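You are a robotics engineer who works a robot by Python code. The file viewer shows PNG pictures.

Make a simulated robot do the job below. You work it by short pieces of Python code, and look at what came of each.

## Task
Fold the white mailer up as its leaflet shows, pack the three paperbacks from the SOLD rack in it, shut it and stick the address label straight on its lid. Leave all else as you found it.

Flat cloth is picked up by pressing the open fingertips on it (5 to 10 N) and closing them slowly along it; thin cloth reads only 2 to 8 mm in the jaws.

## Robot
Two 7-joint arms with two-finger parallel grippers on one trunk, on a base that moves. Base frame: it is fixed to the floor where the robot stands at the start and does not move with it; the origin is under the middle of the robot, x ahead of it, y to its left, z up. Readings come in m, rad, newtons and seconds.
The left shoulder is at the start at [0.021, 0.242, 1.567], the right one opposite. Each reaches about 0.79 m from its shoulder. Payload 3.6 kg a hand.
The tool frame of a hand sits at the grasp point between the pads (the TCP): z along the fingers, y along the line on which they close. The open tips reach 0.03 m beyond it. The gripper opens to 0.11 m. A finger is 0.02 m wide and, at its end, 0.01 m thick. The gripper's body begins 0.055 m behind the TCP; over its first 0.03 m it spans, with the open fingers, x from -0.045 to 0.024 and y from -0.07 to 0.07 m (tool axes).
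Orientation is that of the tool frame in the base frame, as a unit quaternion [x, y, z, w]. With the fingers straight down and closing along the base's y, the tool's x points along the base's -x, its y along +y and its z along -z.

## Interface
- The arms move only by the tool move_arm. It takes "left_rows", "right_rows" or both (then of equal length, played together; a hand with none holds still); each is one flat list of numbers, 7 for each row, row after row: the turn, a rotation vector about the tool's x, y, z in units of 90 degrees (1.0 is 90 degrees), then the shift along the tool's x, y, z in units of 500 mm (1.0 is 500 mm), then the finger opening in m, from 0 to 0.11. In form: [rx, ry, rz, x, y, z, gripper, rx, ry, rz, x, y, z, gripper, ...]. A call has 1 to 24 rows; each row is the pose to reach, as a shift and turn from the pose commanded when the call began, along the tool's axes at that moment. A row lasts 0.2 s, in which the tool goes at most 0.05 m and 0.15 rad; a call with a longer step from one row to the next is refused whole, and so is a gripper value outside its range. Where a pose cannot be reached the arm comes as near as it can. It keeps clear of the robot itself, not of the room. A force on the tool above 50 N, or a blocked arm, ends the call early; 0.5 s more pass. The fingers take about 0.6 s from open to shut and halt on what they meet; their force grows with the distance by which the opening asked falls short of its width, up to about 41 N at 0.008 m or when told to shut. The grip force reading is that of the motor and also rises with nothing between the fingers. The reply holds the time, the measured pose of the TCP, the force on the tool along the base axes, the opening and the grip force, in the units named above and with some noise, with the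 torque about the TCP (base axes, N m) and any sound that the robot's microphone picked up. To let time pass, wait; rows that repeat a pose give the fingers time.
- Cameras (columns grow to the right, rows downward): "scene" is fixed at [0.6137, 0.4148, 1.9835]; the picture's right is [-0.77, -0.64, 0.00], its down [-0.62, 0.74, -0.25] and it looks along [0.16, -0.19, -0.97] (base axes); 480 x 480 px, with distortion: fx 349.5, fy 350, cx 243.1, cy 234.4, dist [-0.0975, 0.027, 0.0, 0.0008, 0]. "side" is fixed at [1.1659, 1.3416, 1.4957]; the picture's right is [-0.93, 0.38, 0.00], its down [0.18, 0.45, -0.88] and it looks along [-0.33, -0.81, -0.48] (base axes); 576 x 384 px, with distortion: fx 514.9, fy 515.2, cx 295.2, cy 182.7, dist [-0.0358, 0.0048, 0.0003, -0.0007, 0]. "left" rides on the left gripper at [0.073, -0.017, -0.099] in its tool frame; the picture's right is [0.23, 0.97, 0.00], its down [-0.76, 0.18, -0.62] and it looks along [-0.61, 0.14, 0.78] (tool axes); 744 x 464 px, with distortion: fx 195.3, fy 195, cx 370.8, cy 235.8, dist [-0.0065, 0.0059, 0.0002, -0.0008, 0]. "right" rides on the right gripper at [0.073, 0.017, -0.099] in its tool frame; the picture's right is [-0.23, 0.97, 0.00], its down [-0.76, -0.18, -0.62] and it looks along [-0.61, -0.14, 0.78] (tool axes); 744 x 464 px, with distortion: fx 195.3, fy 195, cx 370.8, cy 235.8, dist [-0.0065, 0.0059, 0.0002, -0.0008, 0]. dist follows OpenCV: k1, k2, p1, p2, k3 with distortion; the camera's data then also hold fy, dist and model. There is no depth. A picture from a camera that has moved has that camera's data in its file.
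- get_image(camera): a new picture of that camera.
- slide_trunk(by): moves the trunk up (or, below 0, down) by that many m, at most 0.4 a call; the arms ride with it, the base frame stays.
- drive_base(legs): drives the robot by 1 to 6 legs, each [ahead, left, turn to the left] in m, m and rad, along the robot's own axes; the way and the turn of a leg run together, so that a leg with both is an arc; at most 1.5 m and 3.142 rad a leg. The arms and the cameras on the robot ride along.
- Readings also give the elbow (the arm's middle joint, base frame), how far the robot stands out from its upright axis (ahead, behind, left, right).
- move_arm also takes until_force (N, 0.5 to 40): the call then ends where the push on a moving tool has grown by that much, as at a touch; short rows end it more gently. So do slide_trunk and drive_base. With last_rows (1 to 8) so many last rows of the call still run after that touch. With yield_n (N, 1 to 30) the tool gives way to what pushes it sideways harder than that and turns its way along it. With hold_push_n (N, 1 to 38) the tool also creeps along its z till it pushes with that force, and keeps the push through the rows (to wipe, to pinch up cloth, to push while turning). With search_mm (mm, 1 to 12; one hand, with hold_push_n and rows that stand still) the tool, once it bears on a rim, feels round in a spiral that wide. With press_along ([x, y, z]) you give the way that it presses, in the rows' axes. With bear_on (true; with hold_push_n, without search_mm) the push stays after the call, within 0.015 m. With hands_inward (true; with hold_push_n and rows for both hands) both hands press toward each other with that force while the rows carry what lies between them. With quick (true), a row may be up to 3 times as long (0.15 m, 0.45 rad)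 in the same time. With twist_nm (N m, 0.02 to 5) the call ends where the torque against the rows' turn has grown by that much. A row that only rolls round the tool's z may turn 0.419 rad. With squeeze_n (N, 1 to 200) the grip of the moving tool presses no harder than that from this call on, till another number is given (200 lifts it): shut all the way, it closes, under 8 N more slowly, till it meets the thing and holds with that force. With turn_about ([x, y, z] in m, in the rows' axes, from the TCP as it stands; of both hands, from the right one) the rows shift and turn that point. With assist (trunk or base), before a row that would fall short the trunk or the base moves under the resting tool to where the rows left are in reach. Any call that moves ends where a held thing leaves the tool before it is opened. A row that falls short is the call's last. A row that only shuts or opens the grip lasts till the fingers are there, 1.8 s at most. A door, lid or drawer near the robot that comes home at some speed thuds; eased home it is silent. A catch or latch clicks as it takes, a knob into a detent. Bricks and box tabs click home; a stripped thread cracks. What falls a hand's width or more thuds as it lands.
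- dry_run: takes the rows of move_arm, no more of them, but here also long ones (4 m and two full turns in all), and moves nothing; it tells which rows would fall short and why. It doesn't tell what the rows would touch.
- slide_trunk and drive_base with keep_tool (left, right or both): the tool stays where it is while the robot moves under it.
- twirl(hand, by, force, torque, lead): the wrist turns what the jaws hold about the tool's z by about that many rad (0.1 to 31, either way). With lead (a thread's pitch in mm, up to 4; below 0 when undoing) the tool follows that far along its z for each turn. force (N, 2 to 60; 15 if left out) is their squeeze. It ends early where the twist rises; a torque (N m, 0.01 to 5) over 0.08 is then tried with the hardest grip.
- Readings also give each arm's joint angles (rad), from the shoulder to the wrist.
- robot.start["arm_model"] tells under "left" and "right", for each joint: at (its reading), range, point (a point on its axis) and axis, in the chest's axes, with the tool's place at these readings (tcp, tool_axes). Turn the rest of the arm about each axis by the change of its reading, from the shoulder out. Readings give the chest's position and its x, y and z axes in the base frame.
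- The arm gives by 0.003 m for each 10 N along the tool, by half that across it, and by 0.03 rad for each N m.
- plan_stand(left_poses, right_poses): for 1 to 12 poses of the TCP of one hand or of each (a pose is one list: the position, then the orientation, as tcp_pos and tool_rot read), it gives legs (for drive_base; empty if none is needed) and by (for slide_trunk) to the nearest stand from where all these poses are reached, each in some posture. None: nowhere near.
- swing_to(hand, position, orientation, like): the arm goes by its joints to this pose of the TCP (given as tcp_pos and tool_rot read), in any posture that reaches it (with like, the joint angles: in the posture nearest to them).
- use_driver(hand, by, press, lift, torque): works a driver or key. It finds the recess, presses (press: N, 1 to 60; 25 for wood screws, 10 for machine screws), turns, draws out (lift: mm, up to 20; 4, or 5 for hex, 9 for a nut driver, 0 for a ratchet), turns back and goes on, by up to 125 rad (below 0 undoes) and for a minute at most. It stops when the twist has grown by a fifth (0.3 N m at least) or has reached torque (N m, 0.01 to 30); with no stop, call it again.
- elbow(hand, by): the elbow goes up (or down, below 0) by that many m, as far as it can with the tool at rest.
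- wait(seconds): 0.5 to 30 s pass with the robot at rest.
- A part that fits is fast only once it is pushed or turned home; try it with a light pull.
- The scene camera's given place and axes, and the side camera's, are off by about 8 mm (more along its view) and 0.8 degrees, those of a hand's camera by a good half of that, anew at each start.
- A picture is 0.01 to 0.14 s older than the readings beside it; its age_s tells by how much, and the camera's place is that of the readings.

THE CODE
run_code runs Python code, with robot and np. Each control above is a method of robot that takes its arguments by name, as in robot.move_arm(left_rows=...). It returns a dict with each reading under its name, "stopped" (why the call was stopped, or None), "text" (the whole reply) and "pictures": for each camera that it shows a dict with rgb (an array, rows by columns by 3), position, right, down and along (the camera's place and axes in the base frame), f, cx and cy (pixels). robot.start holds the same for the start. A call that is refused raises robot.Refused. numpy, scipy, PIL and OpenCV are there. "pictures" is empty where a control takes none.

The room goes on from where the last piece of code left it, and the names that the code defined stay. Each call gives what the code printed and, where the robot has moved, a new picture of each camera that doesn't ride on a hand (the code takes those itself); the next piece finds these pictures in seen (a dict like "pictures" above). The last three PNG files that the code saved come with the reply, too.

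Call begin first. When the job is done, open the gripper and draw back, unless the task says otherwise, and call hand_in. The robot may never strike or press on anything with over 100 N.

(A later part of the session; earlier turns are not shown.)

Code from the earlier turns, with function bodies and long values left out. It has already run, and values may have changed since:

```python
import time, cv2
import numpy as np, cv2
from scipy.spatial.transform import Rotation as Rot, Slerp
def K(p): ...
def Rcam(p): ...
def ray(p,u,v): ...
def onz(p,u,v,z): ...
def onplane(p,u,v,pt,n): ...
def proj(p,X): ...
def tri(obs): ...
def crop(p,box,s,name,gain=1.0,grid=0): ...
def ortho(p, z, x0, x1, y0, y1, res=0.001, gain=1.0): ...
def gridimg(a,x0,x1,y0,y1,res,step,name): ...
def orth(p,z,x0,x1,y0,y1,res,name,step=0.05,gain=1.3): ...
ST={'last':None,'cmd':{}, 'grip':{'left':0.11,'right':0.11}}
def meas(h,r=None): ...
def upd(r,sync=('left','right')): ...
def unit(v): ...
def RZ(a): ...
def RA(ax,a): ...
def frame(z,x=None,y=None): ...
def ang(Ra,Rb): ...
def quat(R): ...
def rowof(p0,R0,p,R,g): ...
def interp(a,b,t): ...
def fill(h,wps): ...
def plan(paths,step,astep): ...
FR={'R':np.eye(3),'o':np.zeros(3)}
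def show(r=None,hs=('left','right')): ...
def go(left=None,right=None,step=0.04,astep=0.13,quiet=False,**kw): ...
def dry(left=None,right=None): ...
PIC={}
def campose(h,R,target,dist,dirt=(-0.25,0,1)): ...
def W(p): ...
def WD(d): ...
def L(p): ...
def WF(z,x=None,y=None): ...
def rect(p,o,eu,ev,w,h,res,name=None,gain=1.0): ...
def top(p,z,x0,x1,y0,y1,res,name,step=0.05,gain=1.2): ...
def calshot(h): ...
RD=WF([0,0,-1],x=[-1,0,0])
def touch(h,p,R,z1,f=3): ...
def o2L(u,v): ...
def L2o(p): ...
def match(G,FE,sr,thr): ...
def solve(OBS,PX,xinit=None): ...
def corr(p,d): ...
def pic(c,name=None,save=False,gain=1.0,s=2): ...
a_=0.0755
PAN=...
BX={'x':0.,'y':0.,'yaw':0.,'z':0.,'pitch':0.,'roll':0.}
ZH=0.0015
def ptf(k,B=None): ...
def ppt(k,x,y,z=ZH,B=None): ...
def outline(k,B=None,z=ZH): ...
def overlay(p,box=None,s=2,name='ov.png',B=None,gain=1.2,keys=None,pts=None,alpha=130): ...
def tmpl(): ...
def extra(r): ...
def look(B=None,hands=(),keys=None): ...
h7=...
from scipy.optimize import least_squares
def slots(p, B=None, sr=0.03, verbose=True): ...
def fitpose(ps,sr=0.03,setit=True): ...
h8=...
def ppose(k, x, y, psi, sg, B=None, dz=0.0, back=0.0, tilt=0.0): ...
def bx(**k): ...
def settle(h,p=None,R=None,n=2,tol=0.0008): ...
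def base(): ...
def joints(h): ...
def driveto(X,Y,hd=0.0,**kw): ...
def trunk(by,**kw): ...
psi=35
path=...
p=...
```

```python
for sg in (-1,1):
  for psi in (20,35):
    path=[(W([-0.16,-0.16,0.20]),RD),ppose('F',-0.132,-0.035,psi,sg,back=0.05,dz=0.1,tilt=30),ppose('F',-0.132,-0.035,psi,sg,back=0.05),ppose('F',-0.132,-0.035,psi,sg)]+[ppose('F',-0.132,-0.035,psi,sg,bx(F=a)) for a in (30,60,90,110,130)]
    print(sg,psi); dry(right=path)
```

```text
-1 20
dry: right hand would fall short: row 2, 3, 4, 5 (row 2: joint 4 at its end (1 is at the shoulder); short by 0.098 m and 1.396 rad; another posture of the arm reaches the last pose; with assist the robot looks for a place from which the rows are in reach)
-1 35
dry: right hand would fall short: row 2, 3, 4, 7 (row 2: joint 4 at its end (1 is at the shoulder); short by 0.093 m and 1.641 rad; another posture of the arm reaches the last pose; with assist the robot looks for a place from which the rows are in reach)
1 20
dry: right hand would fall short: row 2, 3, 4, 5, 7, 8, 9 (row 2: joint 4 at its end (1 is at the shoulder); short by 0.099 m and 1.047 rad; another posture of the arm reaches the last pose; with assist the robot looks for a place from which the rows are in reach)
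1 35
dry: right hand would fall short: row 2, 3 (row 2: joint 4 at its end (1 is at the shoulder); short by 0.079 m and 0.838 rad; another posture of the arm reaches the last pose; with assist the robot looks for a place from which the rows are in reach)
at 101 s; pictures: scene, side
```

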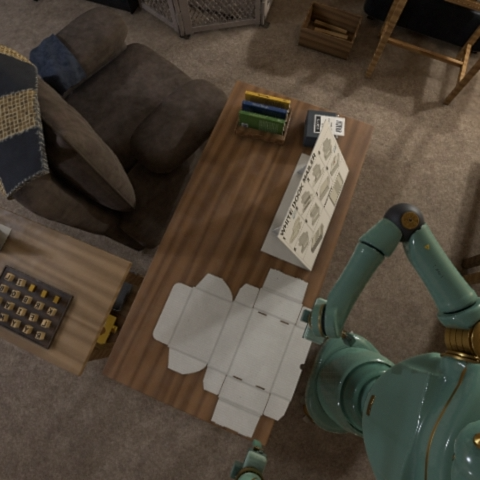

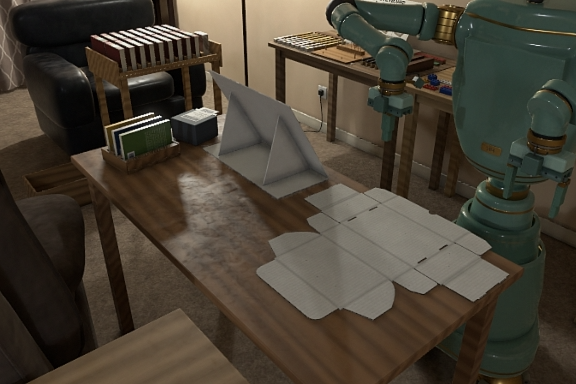

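```python
h9=r'''
AM={h:{k:np.array(v,float) for k,v in robot.start['arm_model'][h].items()} for h in ('left','right')}
def _rot(a,t):
    x,y,z=a; Kx=np.array([[0,-z,y],[z,0,-x],[-y,x,0]]); return np.eye(3)+np.sin(t)*Kx+(1-np.cos(t))*Kx@Kx
for h in AM:
    AM[h]['axis']/=np.linalg.norm(AM[h]['axis'],axis=1)[:,None]
    u_,s_,v_=np.linalg.svd(AM[h]['tool_axes'].T); AM[h]['R']=u_@v_
def chest(r=None):
    r=r or ST['last']; u,s,v=np.linalg.svd(np.array(r['chest axes']).T); return np.array(r['chest position']),u@v
def fk(h,q,ch=None):
    m=AM[h]; c,Rc=ch or chest(); R=Rc.copy(); t=c.copy(); P=[];A=[]
    for i in range(7):
        P.append(R@m['point'][i]+t); A.append(R@m['axis'][i])
        Ri=_rot(m['axis'][i],q[i]-m['at'][i]); t=t+R@(m['point'][i]-Ri@m['point'][i]); R=R@Ri
    return R@m['tcp']+t,R@m['R'],np.array(P),np.array(A)
def ik(h,p,R,q0,ch=None,it=40,center=0.0):
    m=AM[h]; lo,hi=m['range'][:,0]+0.03,m['range'][:,1]-0.03; q=np.clip(np.array(q0,float),lo,hi); ch=ch or chest()
    for k in range(it):
        pp,RR,P,A=fk(h,q,ch); e=np.r_[p-pp,0.25*Rot.from_matrix(R@RR.T).as_rotvec()]
        if np.linalg.norm(e)<3e-4 and (k>5 or not center): break
        J=np.vstack([np.cross(A,pp-P).T,0.25*A.T]); w=np.ones(7)
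        g=np.zeros(7)
        if center and k<6:
            g=center*(np.exp(-(q-lo)/0.25)-np.exp(-(hi-q)/0.25))
        for _ in range(3):
            Jw=J*w; Ji=Jw.T@np.linalg.inv(Jw@Jw.T+1e-4*np.eye(6)); dq=w*(Ji@e+(np.eye(7)-Ji@Jw)@g)
            hit=((q<=lo)&(dq<0))|((q>=hi)&(dq>0))
            if not hit.any(): break
            w[hit]=0
        n=np.abs(dq).max(); q=np.clip(q+dq*min(1,0.35/max(n,1e-9)),lo,hi)
    pp,RR,P,A=fk(h,q,ch); return q,np.linalg.norm(p-pp)+0.25*ang(R,RR),P
def qnow(h): return np.array(ST['last'][h+'_joint angles'])
def margin(h,q): m=AM[h]['range']; return float(min((q-m[:,0]).min(),(m[:,1]-q).min()))
def sols(h,p,R,ch=None,n=24,seed=0):
    rg=np.random.default_rng(seed); m=AM[h]['range']; out=[]
    for i in range(n):
        q,e,P=ik(h,p,R,qnow(h) if i==0 else rg.uniform(m[:,0],m[:,1]),ch,60,0.3)
        if e<0.002 and all(np.abs(q-o[0]).max()>0.45 for o in out): out.append((q,P))
    return out
def track(h,path,q,ch=None,step=0.03,astep=0.15):
    out=[]; prev=path[0]
    for w in path:
        k=max(1,int(np.ceil(np.linalg.norm(w[0]-prev[0])/step)),int(np.ceil(ang(w[1],prev[1])/astep))); em=0; mm=9; jm=0
        for j in range(1,k+1):
            a=interp((prev[0],prev[1],0),(w[0],w[1],0),j/k); q2,e,P=ik(h,a[0],a[1],q,ch,25,0.05); em=max(em,e); mm=min(mm,margin(h,q2)); jm=max(jm,np.abs(q2-q).max()); q=q2
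        out.append((q,em,mm,jm,P)); prev=w
    return out
def chestat(X,Y,z,hd=0.0):
    # chest pose for a base at table-frame X,Y and chest height z above the table
    zs=[0.05,0.24,0.425,0.606,0.807]; bow=np.interp(z,zs,[0.42,0.29,0.150,0.035,0.002]); fw=np.interp(z,zs,[0.14,0.10,0.050,0.013,0.002])
    Rh=FR['R']@RZ(hd); return W([X,Y,z])+Rh@[fw,0,0],Rh@RA([0,1,0],np.degrees(bow))
def survey(h,path,ch=None,n=24,show_all=False):
    res=[]
    for q,P in sols(h,path[0][0],path[0][1],ch,n):
        o=track(h,path,q,ch); e=max(x[1] for x in o); res.append((e,min(x[2] for x in o),max(x[3] for x in o),q,o))
    res.sort(key=lambda r:(round(r[0],3),-r[1]))
    for e,m,j,q,o in res:
        if e<0.004 or show_all: print('  err %.3f marg %.2f jump %.2f'%(e,m,j),'q0',q.round(2),'q1',o[-1][0].round(2),'elb',L(o[0][4][3]).round(2),L(o[-1][4][3]).round(2))
    return res
'''
open('helper.py','a').write(h9); exec(h9)
for h in ('left','right'):
    p,R,P,A_=fk(h,qnow(h)); print(p-meas(h)[0],ang(R,meas(h)[1]),P[3]-ST['last'][h+'_elbow'],qnow(h)); print(np.array([L(x) for x in P]))
for q4 in (0.035,0.5,1,1.5,2,2.5):
    q=qnow('right').copy(); q[3]=q4; P=fk('right',q)[2]; print(q4,np.linalg.norm(P[5]-P[1]))
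t=time.time()
for sg in (-1,1):
  for psi in (0,35):
    path=[ppose('F',-0.132,-0.035,psi,sg,back=0.04),ppose('F',-0.132,-0.035,psi,sg)]+[ppose('F',-0.132,-0.035,psi,sg,bx(F=a)) for a in (30,60,90,110,125)]
    print(sg,psi); survey('right',path,show_all=True)
print(time.time()-t)
```

```text
[-0.0009 -0.0003  0.0014] 0.00200351154228451 [-0.0024  0.0012  0.0018] [ 1.555  0.976 -1.424  2.028  2.154 -1.993  1.691]
[[-0.4621  0.2126  0.4225]
 [-0.4626  0.2806  0.4225]
 [-0.4114  0.3585  0.4138]
 [-0.2675  0.5242  0.3939]
 [-0.1956  0.4598  0.3962]
 [-0.0959  0.2915  0.4061]
 [-0.0962  0.2917  0.3511]]
[-0.0001 -0.0016  0.0019] 0.0015054255420857711 [-0.0009 -0.0025  0.0027] [ 1.883  0.756 -1.834  2.138  2.091 -1.653  1.868]
[[-0.4597 -0.1348  0.4228]
 [-0.4592 -0.2028  0.4229]
 [-0.3916 -0.2665  0.434 ]
 [-0.2137 -0.3946  0.4556]
 [-0.1671 -0.3116  0.4387]
 [-0.129  -0.1232  0.4015]
 [-0.1291 -0.1233  0.3465]]
0.035 0.6008626468003414
0.5 0.5957352608417131
1 0.5545584178516254
1.5 0.47897962979488345
2 0.37374424938402573
2.5 0.24555152729015184
-1 0
  err 0.000 marg 0.34 jump 0.31 q0 [ 0.62  0.25 -2.08  1.59 -0.09 -2.52  1.44] q1 [ 1.26  0.04 -1.31  0.77  2.37 -2.37  0.06] elb [-0.34 -0.26  0.14] [-0.18 -0.19  0.29]
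  err 0.001 marg 0.03 jump 0.32 q0 [ 0.73  0.18 -2.24  1.59  0.94  2.83  2.39] q1 [ 1.09 -0.06 -0.81  0.77  2.83  2.83  0.97] elb [-0.31 -0.24  0.15] [-0.2  -0.16  0.26]
  err 0.220 marg 0.03 jump 2.12 q0 [-0.39  0.04 -0.67  1.59  0.58  0.98 -2.83] q1 [ 1.13 -0.37  0.23  0.44  1.03 -2.83 -0.03] elb [-0.6  -0.19  0.14] [-0.2  -0.09  0.28]
  err 0.220 marg 0.03 jump 2.12 q0 [-0.59 -0.37 -0.21  1.59 -0.31  0.77 -2.1 ] q1 [ 1.13 -0.37  0.23  0.44  1.03 -2.83 -0.03] elb [-0.63 -0.09  0.19] [-0.2  -0.09  0.28]
-1 35
  err 0.000 marg 0.30 jump 0.26 q0 [-0.33  0.43 -0.57  1.74  0.09  0.53 -1.84] q1 [ 0.88  0.24 -0.67  1.1   2.19 -2.21 -0.03] elb [-0.57 -0.32  0.15] [-0.24 -0.26  0.21]
  err 0.000 marg 0.15 jump 0.37 q0 [ 0.49  0.74 -1.77  1.74 -1.32 -1.28  1.04] q1 [ 1.35  0.42 -1.7   1.1   2.71 -1.5  -0.52] elb [-0.38 -0.39  0.19] [-0.18 -0.3   0.31]
  err 0.000 marg 0.03 jump 1.59 q0 [ 0.97  0.49 -2.48  1.74 -0.68 -1.93  1.34] q1 [ 1.57  0.35 -2.17  1.1  -0.79  1.32  1.61] elb [-0.27 -0.34  0.21] [-0.16 -0.28  0.36]
  err 0.039 marg 0.03 jump 0.75 q0 [-0.46 -0.37  0.24  1.74 -1.72  1.19 -0.93] q1 [ 1.07  0.38 -1.13  1.1  -1.92  1.84  1.74] elb [-0.61 -0.11  0.16] [-0.21 -0.29  0.25]
  err 0.178 marg 0.03 jump 1.92 q0 [-0.47  0.05 -0.16  1.74  2.47 -0.7   2.45] q1 [ 0.76 -0.03 -0.15  1.1   2.75  2.83  0.93] elb [-0.62 -0.22  0.15] [-0.26 -0.19  0.18]
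1 0
  err 0.000 marg 0.07 jump 0.31 q0 [ 0.42  0.33 -1.81  1.59 -0.57 -2.15 -2.04] q1 [ 1.16  0.   -1.04  0.77  2.27 -2.59 -2.94] elb [-0.39 -0.28  0.13] [-0.19 -0.18  0.27]
  err 0.001 marg 0.03 jump 0.32 q0 [ 0.44  0.32 -1.84  1.59  1.08  2.18 -0.4 ] q1 [ 1.09 -0.06 -0.81  0.77  2.83  2.83 -2.17] elb [-0.38 -0.28  0.13] [-0.2  -0.16  0.26]
  err 0.072 marg 0.03 jump 2.12 q0 [-0.58 -0.37 -0.22  1.59 -0.31  0.77  1.04] q1 [ 1.13 -0.37  0.39  0.47  0.87 -2.83  2.97] elb [-0.63 -0.09  0.19] [-0.2  -0.1   0.28]
  err 0.352 marg 0.03 jump 1.51 q0 [-0.41  0.02 -0.64  1.59 -2.09 -0.96 -2.29] q1 [ 1.34  0.06 -1.52  0.77 -2.23  2.21 -1.61] elb [-0.6  -0.19  0.14] [-0.17 -0.19  0.31]
  err 0.352 marg 0.03 jump 1.51 q0 [-0.53 -0.19 -0.4   1.59 -2.61 -0.79 -2.01] q1 [ 1.34  0.06 -1.52  0.77 -2.23  2.21 -1.61] elb [-0.63 -0.14  0.16] [-0.17 -0.19  0.31]
1 35
  err 0.000 marg 0.08 jump 0.42 q0 [-0.48  0.   -0.11  1.74 -1.13  0.75  2.13] q1 [ 1.07  0.39 -1.14  1.1   2.39 -1.83  2.89] elb [-0.62 -0.21  0.15] [-0.21 -0.29  0.25]
  err 0.000 marg 0.05 jump 0.26 q0 [-0.43  0.22 -0.32  1.74 -0.61  0.57  1.84] q1 [ 1.04  0.37 -1.07  1.1   2.36 -1.88  2.92] elb [-0.6  -0.26  0.15] [-0.22 -0.29  0.25]
  err 0.000 marg 0.03 jump 0.47 q0 [-0.46 -0.37  0.24  1.74  2.07 -1.2  -0.27] q1 [ 1.03  0.36 -1.05  1.1   2.34 -1.9   2.93] elb [-0.61 -0.11  0.16] [-0.22 -0.29  0.24]
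  err 0.000 marg 0.03 jump 1.62 q0 [ 0.81  0.63 -2.22  1.74 -0.96 -1.65 -1.96] q1 [ 1.57  0.35 -2.17  1.1  -0.79  1.32 -1.53] elb [-0.31 -0.37  0.2 ] [-0.16 -0.28  0.36]
  err 0.026 marg 0.03 jump 0.65 q0 [-0.43  0.22 -0.33  1.74  2.83 -0.56 -1.02] q1 [ 1.4   0.41 -1.81  1.1   2.79 -1.45  2.57] elb [-0.61 -0.25  0.15] [-0.18 -0.3   0.32]
  err 0.026 marg 0.03 jump 0.60 q0 [ 0.8   0.63 -2.2   1.74  1.19  1.63  0.19] q1 [ 1.4   0.41 -1.81  1.1   2.79 -1.45  2.57] elb [-0.32 -0.37  0.2 ] [-0.18 -0.3   0.32]
  err 0.040 marg 0.03 jump 0.75 q0 [-0.11  0.63 -0.94  1.74 -2.08 -0.72 -2.01] q1 [ 1.07  0.38 -1.14  1.1  -1.91  1.83 -1.4 ] elb [-0.51 -0.37  0.16] [-0.21 -0.29  0.25]
  err 0.159 marg 0.03 jump 2.50 q0 [ 0.22  0.74 -1.4   1.74 -1.6  -1.03 -2.13] q1 [ 0.78  0.06 -0.31  1.1   2.11 -2.59 -2.97] elb [-0.44 -0.39  0.17] [-0.25 -0.21  0.19]
  err 0.498 marg 0.03 jump 0.62 q0 [-0.47 -0.33  0.2   1.74 -1.67  1.14  2.22] q1 [ 0.29 -0.37  0.69  1.13 -2.83  1.93  2.97] elb [-0.61 -0.12  0.16] [-0.4  -0.11  0.13]
11.407255172729492
at 101 s; pictures: none, as the robot has not moved
```

```python
h10=r'''
def hand_pts(h,p,R,w=0.11):
    # sample spheres (point, radius) of the gripper in the table frame
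    S=[]
    for s in (1,-1):
        for z,t in ((0.025,.005),(0.012,.005),(0.0,.008),(-0.02,.009),(-0.04,.010)):
            for x in (-0.005,0.005): S.append(([x,s*(w/2+t),z],t))
    for x in (-0.033,-0.01,0.012):
        for y in (-0.058,-0.03,0,0.03,0.058):
            for z in (-0.067,-0.085,-0.105): S.append(([x,y,z],0.012))
    S+= [([0,0,-0.135],0.042),([0,0,-0.17],0.045),([0.080,-0.018 if h=='left' else 0.018,-0.107],0.024)]
    return np.array([L(p+R@np.array(c)) for c,_ in S]),np.array([r for _,r in S])
def arm_pts(h,q,ch=None,w=0.11):
    p,R,P,_=fk(h,q,ch); X,r=hand_pts(h,p,R,w); Y=[];rr=[]
    for a,b,t in ((P[1],P[3],.055),(P[3],P[5],.047)):
        for u in np.linspace(0,1,7): Y.append(L(a+(b-a)*u)); rr.append(t)
    return np.vstack([X,Y]),np.r_[r,rr]
def dbox(X,lo,hi):
    d=np.maximum(np.array(lo)-X,X-np.array(hi)); return np.linalg.norm(np.maximum(d,0),axis=1)+np.minimum(d.max(1),0)
def dleaf(X):
    n=np.array([-0.88,0,0.475]); d1=(X-np.array([-0.105,0,0]))@n
    return np.maximum(dbox(X,[-0.115,-0.735,0],[0.10,-0.30,0.265]),d1)
def dpanel(X,k,B=None):
    R,t=ptf(k,B); Y=(X-t)@R; o=np.array(PAN[k][3]); return dbox(Y,[*o.min(0),0],[*o.max(0),0.003])
def clear(X,r,B=None,skip=()):
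    c={'table':(dbox(X,[-0.1515,-0.955,-0.04],[0.45,0.292,0])-r).min(),'leaf':(dleaf(X)-r).min()}
    for k in PAN:
        if k not in skip: c[k]=(dpanel(X,k,B)-r).min()
    return c
def worst(cs,n=4):
    m={k:min(c[k] for c in cs if k in c) for k in set().union(*cs)}; return [(k,round(float(v),3)) for k,v in sorted(m.items(),key=lambda kv:kv[1])[:n]]
def swing(h,p,R,like,do=True,need=0.03):
    q1,e,_=ik(h,p,R,like); q0=qnow(h)
    cs=[clear(*arm_pts(h,q0+(q1-q0)*t,w=ST['grip'][h])) for t in np.linspace(0,1,25)]; wv=worst(cs); print('swing err',round(e,4),q1.round(2),wv)
    if do and e<0.003 and wv[0][1]>=need:
        r=upd(robot.swing_to(hand=h,position=[float(v) for v in p],orientation=quat(R),like=[float(v) for v in q1]),sync=(h,)); extra(r); show(hs=[h]); joints(h); return True
    return False
'''
open('helper.py','a').write(h10); exec(h10)
p,R=ppose('F',-0.132,-0.035,35,-1,back=0.09,dz=0.04)
swing('right',p,R,[-0.33,0.43,-0.57,1.74,0.09,0.53,-1.84],do=False)
p,R=ppose('F',-0.132,-0.035,35,-1,bx(F=90),back=0.07)
print(L(p)); 
o=track('right',[meas('right'),(p,R),ppose('F',-0.132,-0.035,35,-1,bx(F=60),back=0.06),ppose('F',-0.132,-0.035,35,-1,bx(F=30),back=0.05),ppose('F',-0.132,-0.035,35,-1,bx(F=0),back=0.05)],qnow('right'))
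for x in o: print(x[0].round(2),np.round(x[1:4],3),L(x[4][3]))
dry(right=[ppose('F',-0.132,-0.035,35,-1,bx(F=a),back=0.05) for a in (90,75,60,45,30,15,0)]+[ppose('F',-0.132,-0.035,35,-1)])
```

```text
swing err 0.0002 [-0.52  0.54 -0.49  1.96  0.11  0.52 -1.86] [('F', 0.006), ('eFR', 0.008), ('table', 0.032), ('base', 0.072)]
[-0.1059 -0.0769  0.1399]
[ 1.87  0.75 -1.83  2.13  2.08 -1.65  1.87] [0.    0.379 0.011] [-0.2126 -0.3937  0.4532]
[ 1.28  0.9  -1.46  1.99  1.85 -1.1  -0.29] [0.    0.32  0.218] [-0.26   -0.4279  0.3345]
[ 0.92  1.03 -1.45  2.4   0.7  -0.93  0.08] [0.    0.117 0.305] [-0.3264 -0.4551  0.2931]
[ 0.34  0.96 -1.35  2.28 -0.57 -0.8   0.33] [0.    0.106 0.329] [-0.4134 -0.442   0.2258]
[ 0.14  0.75 -1.32  1.75 -1.68 -0.99  1.03] [0.    0.344 0.335] [-0.452  -0.3947  0.1753]
dry: every row is in reach
at 101 s; pictures: scene, side
```

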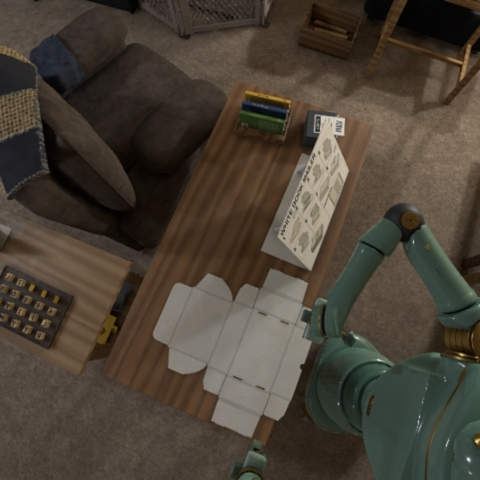

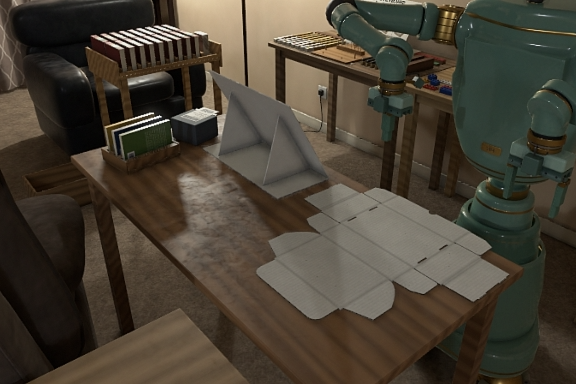

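```python
G=lambda a,b=0.0,g=None: ppose('F',-0.132,-0.035,35,-1,bx(F=a),back=b)+(g,)
go(right=[G(a,0.05,0.03) for a in (90,75,60,45,30,15,0)]); joints('right')
settle('right',*G(0,0.05)[:2])
look(hands=['right'])
```

```text
right p [-0.2272 -0.0666  0.0028] z [ 0.82  0.57 -0.  ] x [ 0.57 -0.82 -0.  ] F [ 0.1 -0.   0.1] T [ 0.06  0.01 -0.01] w 0.03 gf 0.1
right q [0.222, 0.773, -1.431, 1.775, -1.59, -1.058, 1.011] elb [-0.4362 -0.4023  0.177 ]
right p [-0.2287 -0.0639 -0.0004] z [ 0.82  0.57 -0.  ] x [ 0.57 -0.82 -0.  ] F [-0.9 -0.  -0.5] T [-0.02  0.03 -0.01] w 0.03 gf 0.1
at 110 s; pictures: scene, side, fx.png, right.png
```

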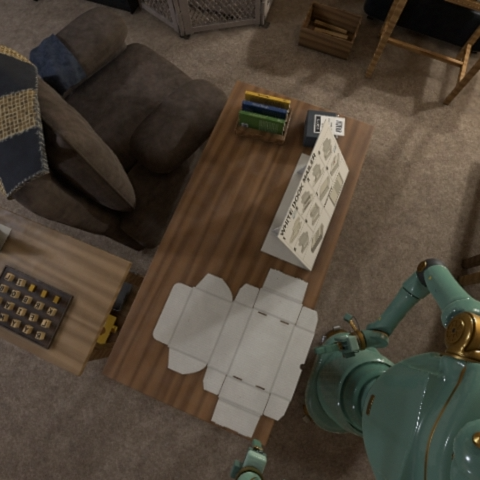

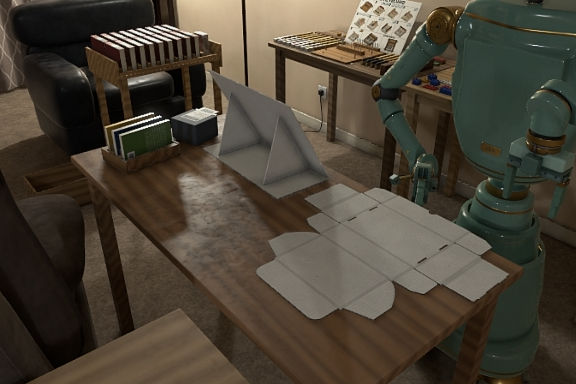

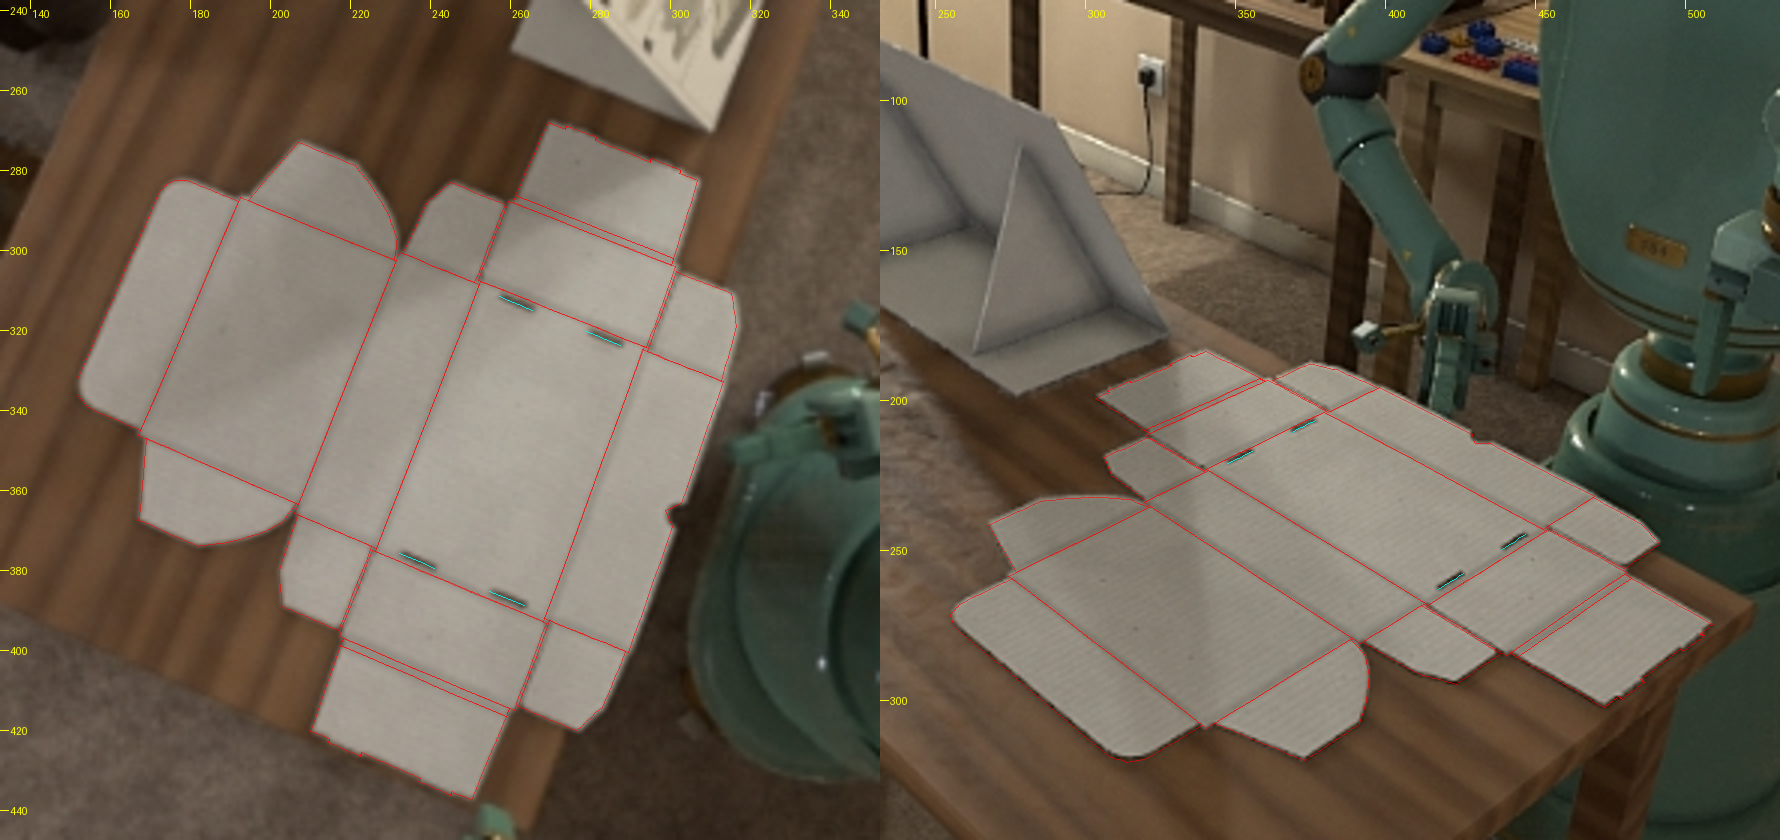

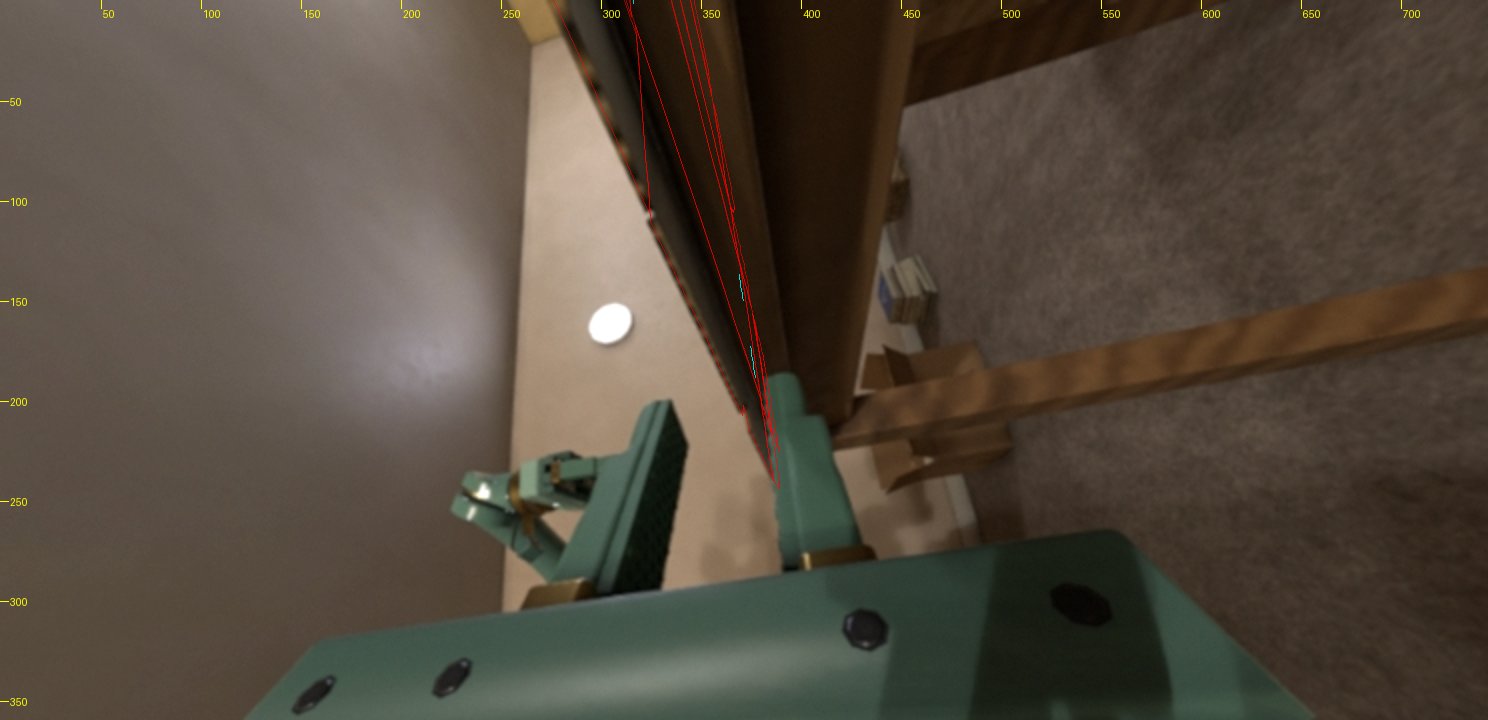

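```python
def rd(h,n=1):
    P=[];F=[];T=[]
    for i in range(n):
        r=robot.wait(seconds=0.5); ST['last']=r; P.append(L(r[h+'_tcp_pos'])); F.append(FR['R'].T@r[h+'_force']); T.append(FR['R'].T@r[h+'_ft_torque'])
    return np.array(P),np.array(F),np.array(T)
P,F,T=rd('right',6); print(np.hstack([P*1000,F,T]).round(2))
R=meas('right')[1]
for d in ([0,0,0.003],[0,0,-0.003],[0,0,0.02],[0,0,-0.02],[0,0,-0.003],[0,0,0.003],[0,0.003,0],[0,-0.003,0],[0,-0.03,0],[0,0.03,0]):
    r=robot.move_arm(right_rows=[0,0,0]+[float(v) for v in R.T@WD(d)/0.5]+[0.03]); a=L(r['right_tcp_pos'])*1000
    print(d,a.round(1),(rd('right')[0][0]*1000).round(1))
upd(ST['last'],('right',));
```

```text
[[-228.75  -63.92   -0.5     0.67   -0.22    0.1     0.01    0.02    0.04]
 [-228.72  -63.83   -0.4     0.28    0.86   -0.5     0.03    0.01    0.03]
 [-228.65  -63.95   -0.5    -0.04    0.85    0.2    -0.02   -0.03   -0.01]
 [-228.75  -63.92   -0.5     0.16   -0.16   -0.7    -0.01   -0.01    0.  ]
 [-228.75  -63.92   -0.5    -0.09   -0.29   -0.5    -0.03    0.01    0.03]
 [-228.75  -63.92   -0.4     0.28    0.54    0.1     0.      0.01    0.  ]]
[0, 0, 0.003] [-230.1  -65.4    3.5] [-230.1  -65.5    3.4]
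[0, 0, -0.003] [-229.3  -64.1    1. ] [-229.8  -65.5    1. ]
[0, 0, 0.02] [-229.4  -65.3   19.8] [-229.4  -65.3   19.6]
[0, 0, -0.02] [-229.6  -66.4   -1.8] [-229.7  -66.3   -1.7]
[0, 0, -0.003] [-230.2  -64.1   -3.7] [-230.2  -64.    -3.7]
[0, 0, 0.003] [-229.7  -65.     0.2] [-229.8  -65.2    0. ]
[0, 0.003, 0] [-229.2  -61.8   -1.6] [-229.5  -61.7   -1.6]
[0, -0.003, 0] [-229.6  -64.7   -0.1] [-229.7  -64.6   -0.1]
[0, -0.03, 0] [-227.9  -94.8   -1. ] [-227.7  -94.6   -1. ]
[0, 0.03, 0] [-226.2  -65.9   -2.1] [-226.   -66.    -2.1]
at 124 s; pictures: scene, side
```

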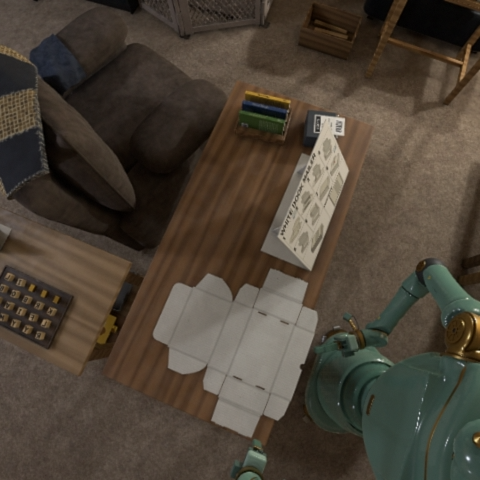

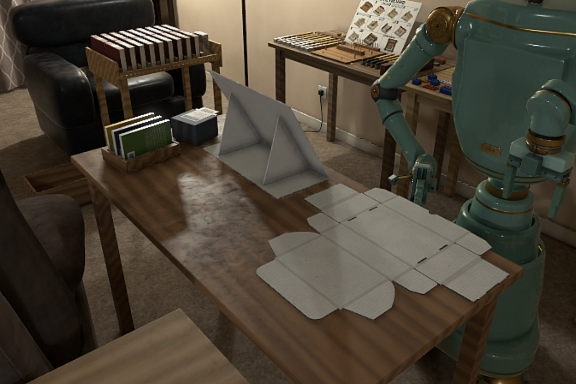

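```python
src=open('helper.py').read().replace("(q[0]+0.5*(p-q[0]), interp(q,(p,R,0),0.5)[1])","(q[0]+0.3*(p-q[0]), interp(q,(p,R,0),0.3)[1])").replace("e>0.004+0.0004*F","e>0.006+0.0004*F")
open('helper.py','w').write(src)
import re
def redefine(name):
    s=open('helper.py').read(); m=list(re.finditer(r'^def %s\(.*?(?=^\S)'%name,s+'\n#',re.S|re.M))[-1]; exec(m.group(0),globals())
redefine('go')
go(right=[G(0,0.0,0.03)],step=0.012)
go(right=[(None,None,0.0)],squeeze_n=25)
P,F,T=rd('right',2); print(F.mean(0),T.mean(0))
G=lambda a,b=0.0,g=None: ppose('F',-0.132,-0.035,35,-1,bx(F=a,z=0.0015),back=b)+(g,)
for a0,a1 in ((0,15),(15,30),(30,45)):
    go(right=[G(a) for a in np.arange(a0+5,a1+1,5)],quiet=True); P,F,T=rd('right',2); print(a1,F.mean(0).round(1),T.mean(0).round(3),ST['last']['right_grip_width'])
BX['F']=45
look()
```

```text
right p [-0.1906 -0.0347  0.0025] z [0.82 0.57 0.  ] x [ 0.57 -0.82  0.  ] F [-0.   0.3  0.1] T [-0.05  0.02  0.  ] w 0.03 gf 0.0
right p [-0.1907 -0.0352  0.0027] z [0.82 0.58 0.  ] x [ 0.58 -0.82  0.  ] F [ 0.2 -0.6 -0.2] T [-0.02 -0.   -0.04] w 0.0021 gf 27.3
[-0.0606 -0.3483  0.1   ] [-0.0254  0.0188  0.045 ]
15 [-1.5  0.4  0.7] [ 0.055 -0.186 -0.065] 0.0025
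30 [ 0.9 -1.1  2.1] [ 0.041 -0.455 -0.14 ] 0.0029
45 [ 0.3 -0.   1.2] [ 0.083 -0.374  0.04 ] 0.0029
at 134 s; pictures: scene, side, fx.png
```

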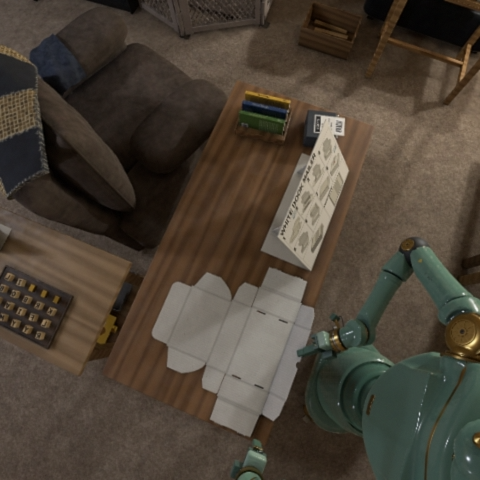

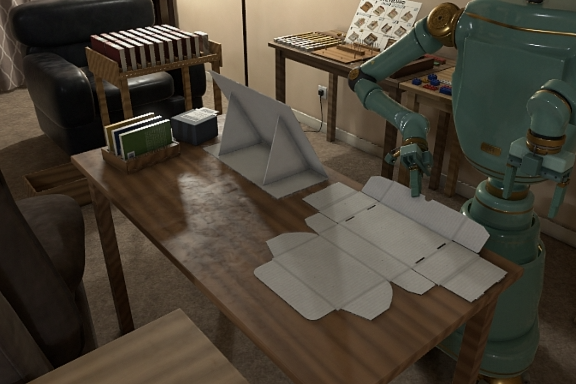

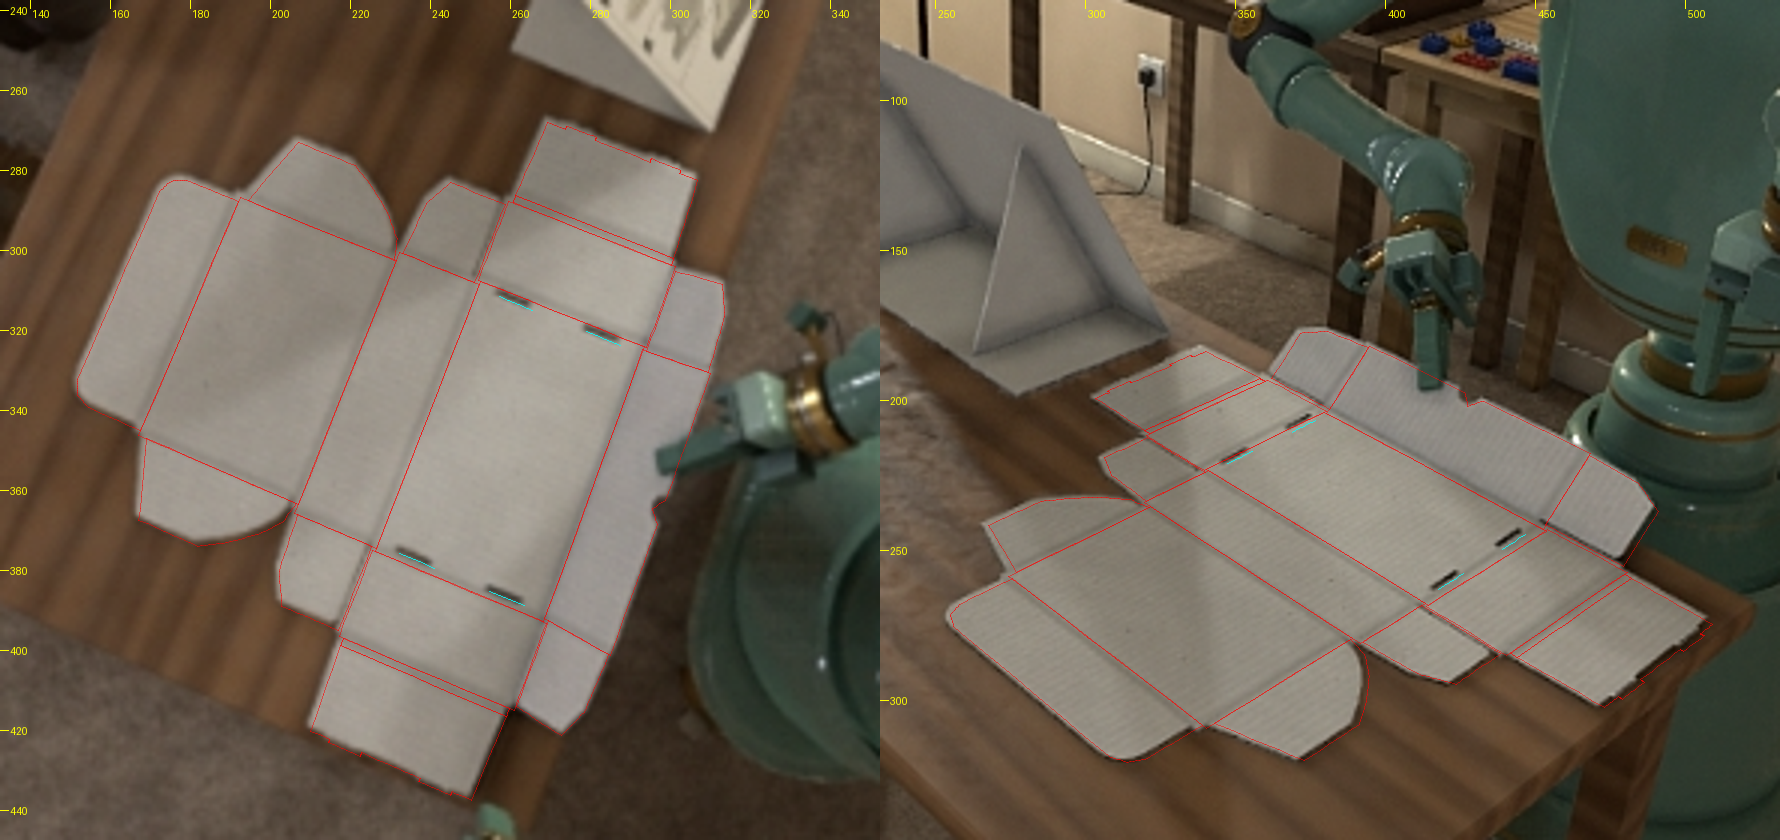

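```python
def crease_M(h,hp,ax,n=2):
    P,F,T=rd(h,n); p=P.mean(0); f=F.mean(0); t=T.mean(0); return float((t+np.cross(p-hp,f))@ax),f,t
hp=ppt('base',-a_,0); ax=RZ(BX['yaw'])[:,1]
cur=45
def foldF(seq):
    global cur
    for a1 in seq:
        n=max(1,int(np.ceil(abs(a1-cur)/5)))
        go(right=[G(a) for a in np.linspace(cur,a1,n+1)[1:]],quiet=True); cur=a1
        M,f,t=crease_M('right',hp,ax); print(a1,'M %.3f'%M,f.round(1),t.round(3),ST['last']['right_grip_width'])
        if not ST['ok']: break
foldF([45,38,31,24,45,60,75,90,90,82,74,66,58])
BX['F']=cur
look()
```

```text
45 M -0.233 [-0.1 -0.7  1.3] [ 0.075 -0.303  0.005] 0.0029
38 M -0.136 [0.9 0.1 0.3] [ 0.065 -0.205 -0.07 ] 0.0027
31 M -0.140 [-0.2  0.1  0.2] [ 0.085 -0.143  0.025] 0.0027
24 M -0.031 [-0.3 -0.2  0.4] [ 0.051 -0.053  0.04 ] 0.0027
45 M -0.322 [-1.1 -0.7  0.6] [ 0.095 -0.289  0.025] 0.0024
60 M -0.293 [-0.9 -0.6  1. ] [ 0.086 -0.27  -0.005] 0.0024
75 M -0.260 [1.2 0.1 0.8] [ 0.063 -0.373  0.   ] 0.0027
90 M -0.291 [ 0.5 -1.   7. ] [ 0.154 -0.318  0.07 ] 0.0027
90 M -0.258 [ 1.3 -1.8  6.3] [ 0.159 -0.351  0.065] 0.0027
82 M -0.179 [ 1.  -0.3  6. ] [ 0.021 -0.322  0.055] 0.0026
74 M -0.142 [0.5 1.1 5. ] [ 0.045 -0.283  0.015] 0.0026
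66 M -0.087 [0.7 1.5 3.8] [-0.017 -0.263  0.025] 0.0026
58 M -0.040 [0.8 0.4 4.5] [ 0.034 -0.284 -0.005] 0.0026
at 158 s; pictures: scene, side, fx.png
```

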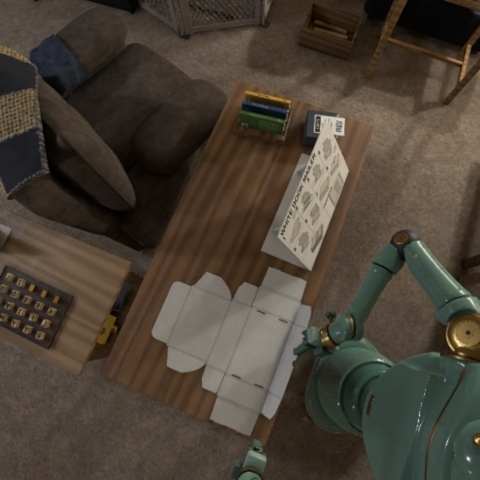

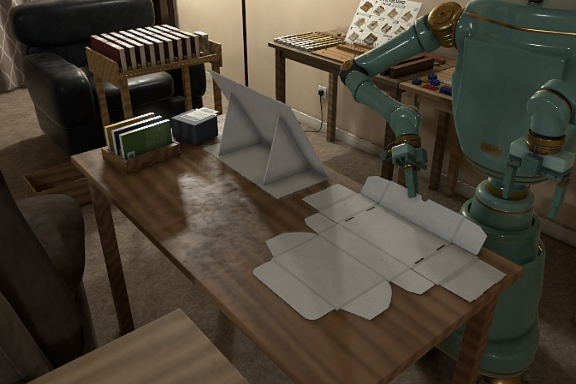

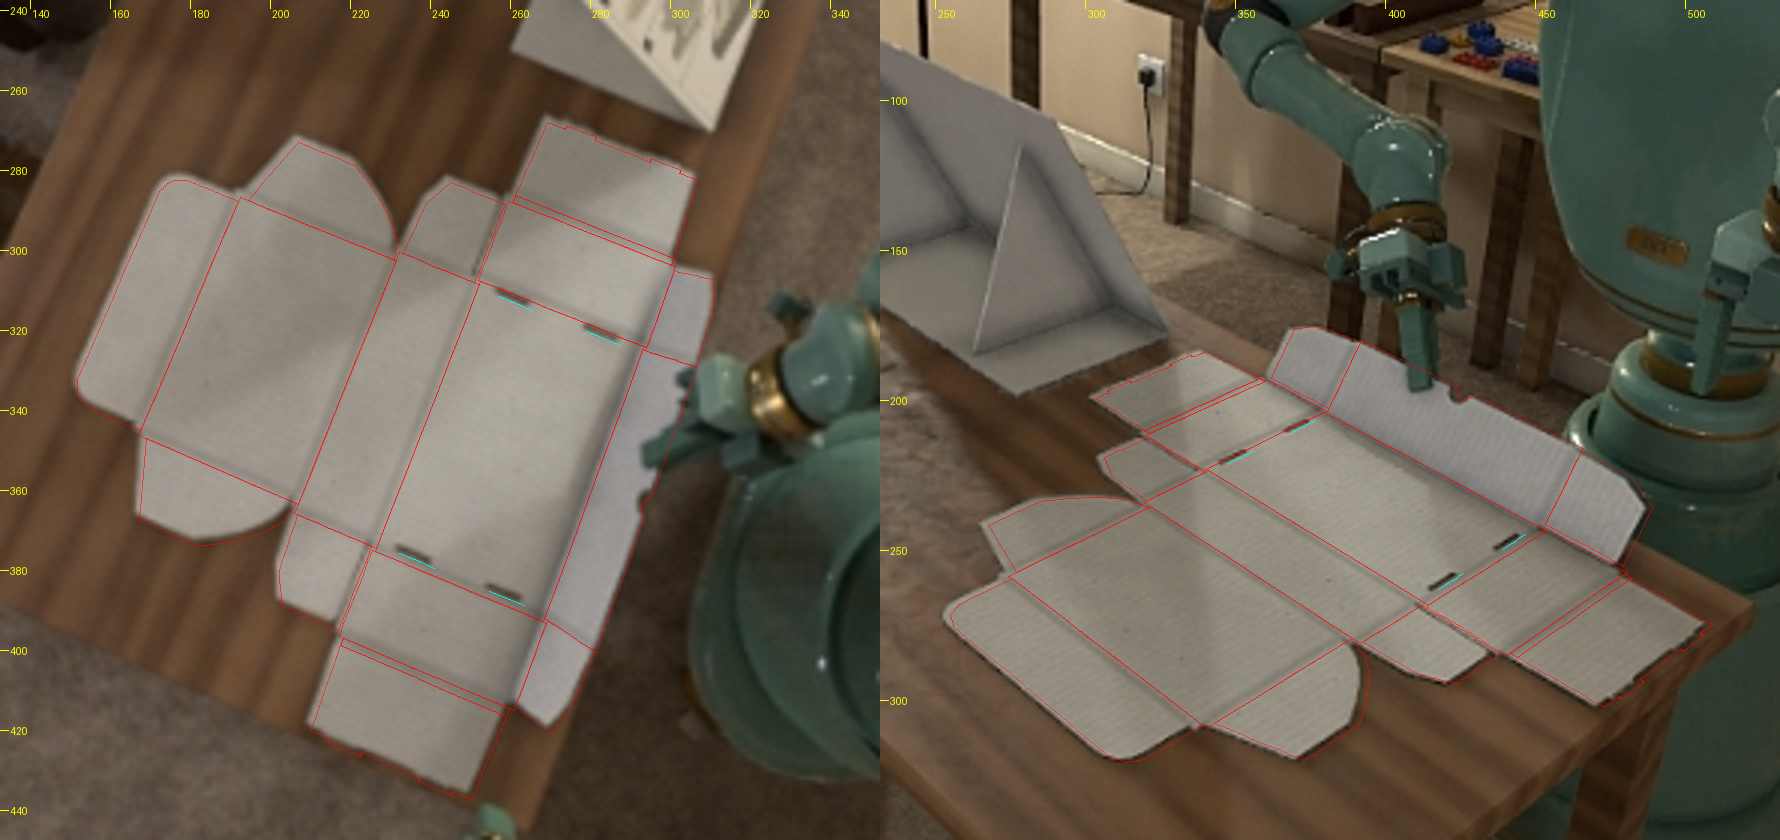

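```python
open('helper.py','a').write(r'''
def ptf(k,B=None):
    B=B or BX; par,hp,ax,_=PAN[k]
    if par is None: return RZ(B['yaw'])@RA([0,1,0],B['pitch'])@RA([1,0,0],B['roll']),np.array([B['x'],B['y'],B['z']])
    R,t=ptf(par,B); h=np.array([hp[0],hp[1],0.003]); Rk=RA(ax,B[k]); return R@Rk,t+R@(h-Rk@h)
'''); redefine('ptf')
G=lambda a,b=0.0,g=None: ppose('F',-0.132,-0.035,35,-1,bx(F=a,z=0.002),back=b)+(g,)
dry(right=[G(a) for a in (70,90,110,120,130,140,150)])
foldF([58,90,110,130,130,115,100,92,85])
BX['F']=cur
look()
```

```text
dry: right hand would fall short: row 7 (row 7: joint 5 at its end (1 is at the shoulder); short by 0.012 m and 0.14 rad; the last pose is in reach with the trunk moved by -0.1 m; with assist the robot looks for a place from which the rows are in reach)
58 M 0.018 [ 1.  -0.4  2.4] [ 0.096 -0.157  0.02 ] 0.0026
90 M -0.139 [0.  0.  1.2] [ 0.222 -0.141  0.05 ] 0.0026
110 M -0.208 [0.5 0.3 1. ] [ 0.16  -0.22  -0.065] 0.0026
130 M -0.264 [ 0.3 -0.   1.7] [ 0.163 -0.195  0.005] 0.0026
130 M -0.284 [-1.2 -0.   1.2] [ 0.156 -0.151  0.01 ] 0.0026
115 M -0.104 [-0.1  0.1  0.6] [-0.077 -0.075 -0.015] 0.0026
100 M -0.070 [-0.5  0.4 -0.8] [-0.012 -0.038 -0.01 ] 0.0026
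92 M 0.026 [0.2 0.7 1.5] [-0.081  0.01   0.02 ] 0.0026
85 M -0.041 [-0.7  0.3  2.3] [ 0.01  -0.003  0.04 ] 0.0027
at 177 s; pictures: scene, side, fx.png
```

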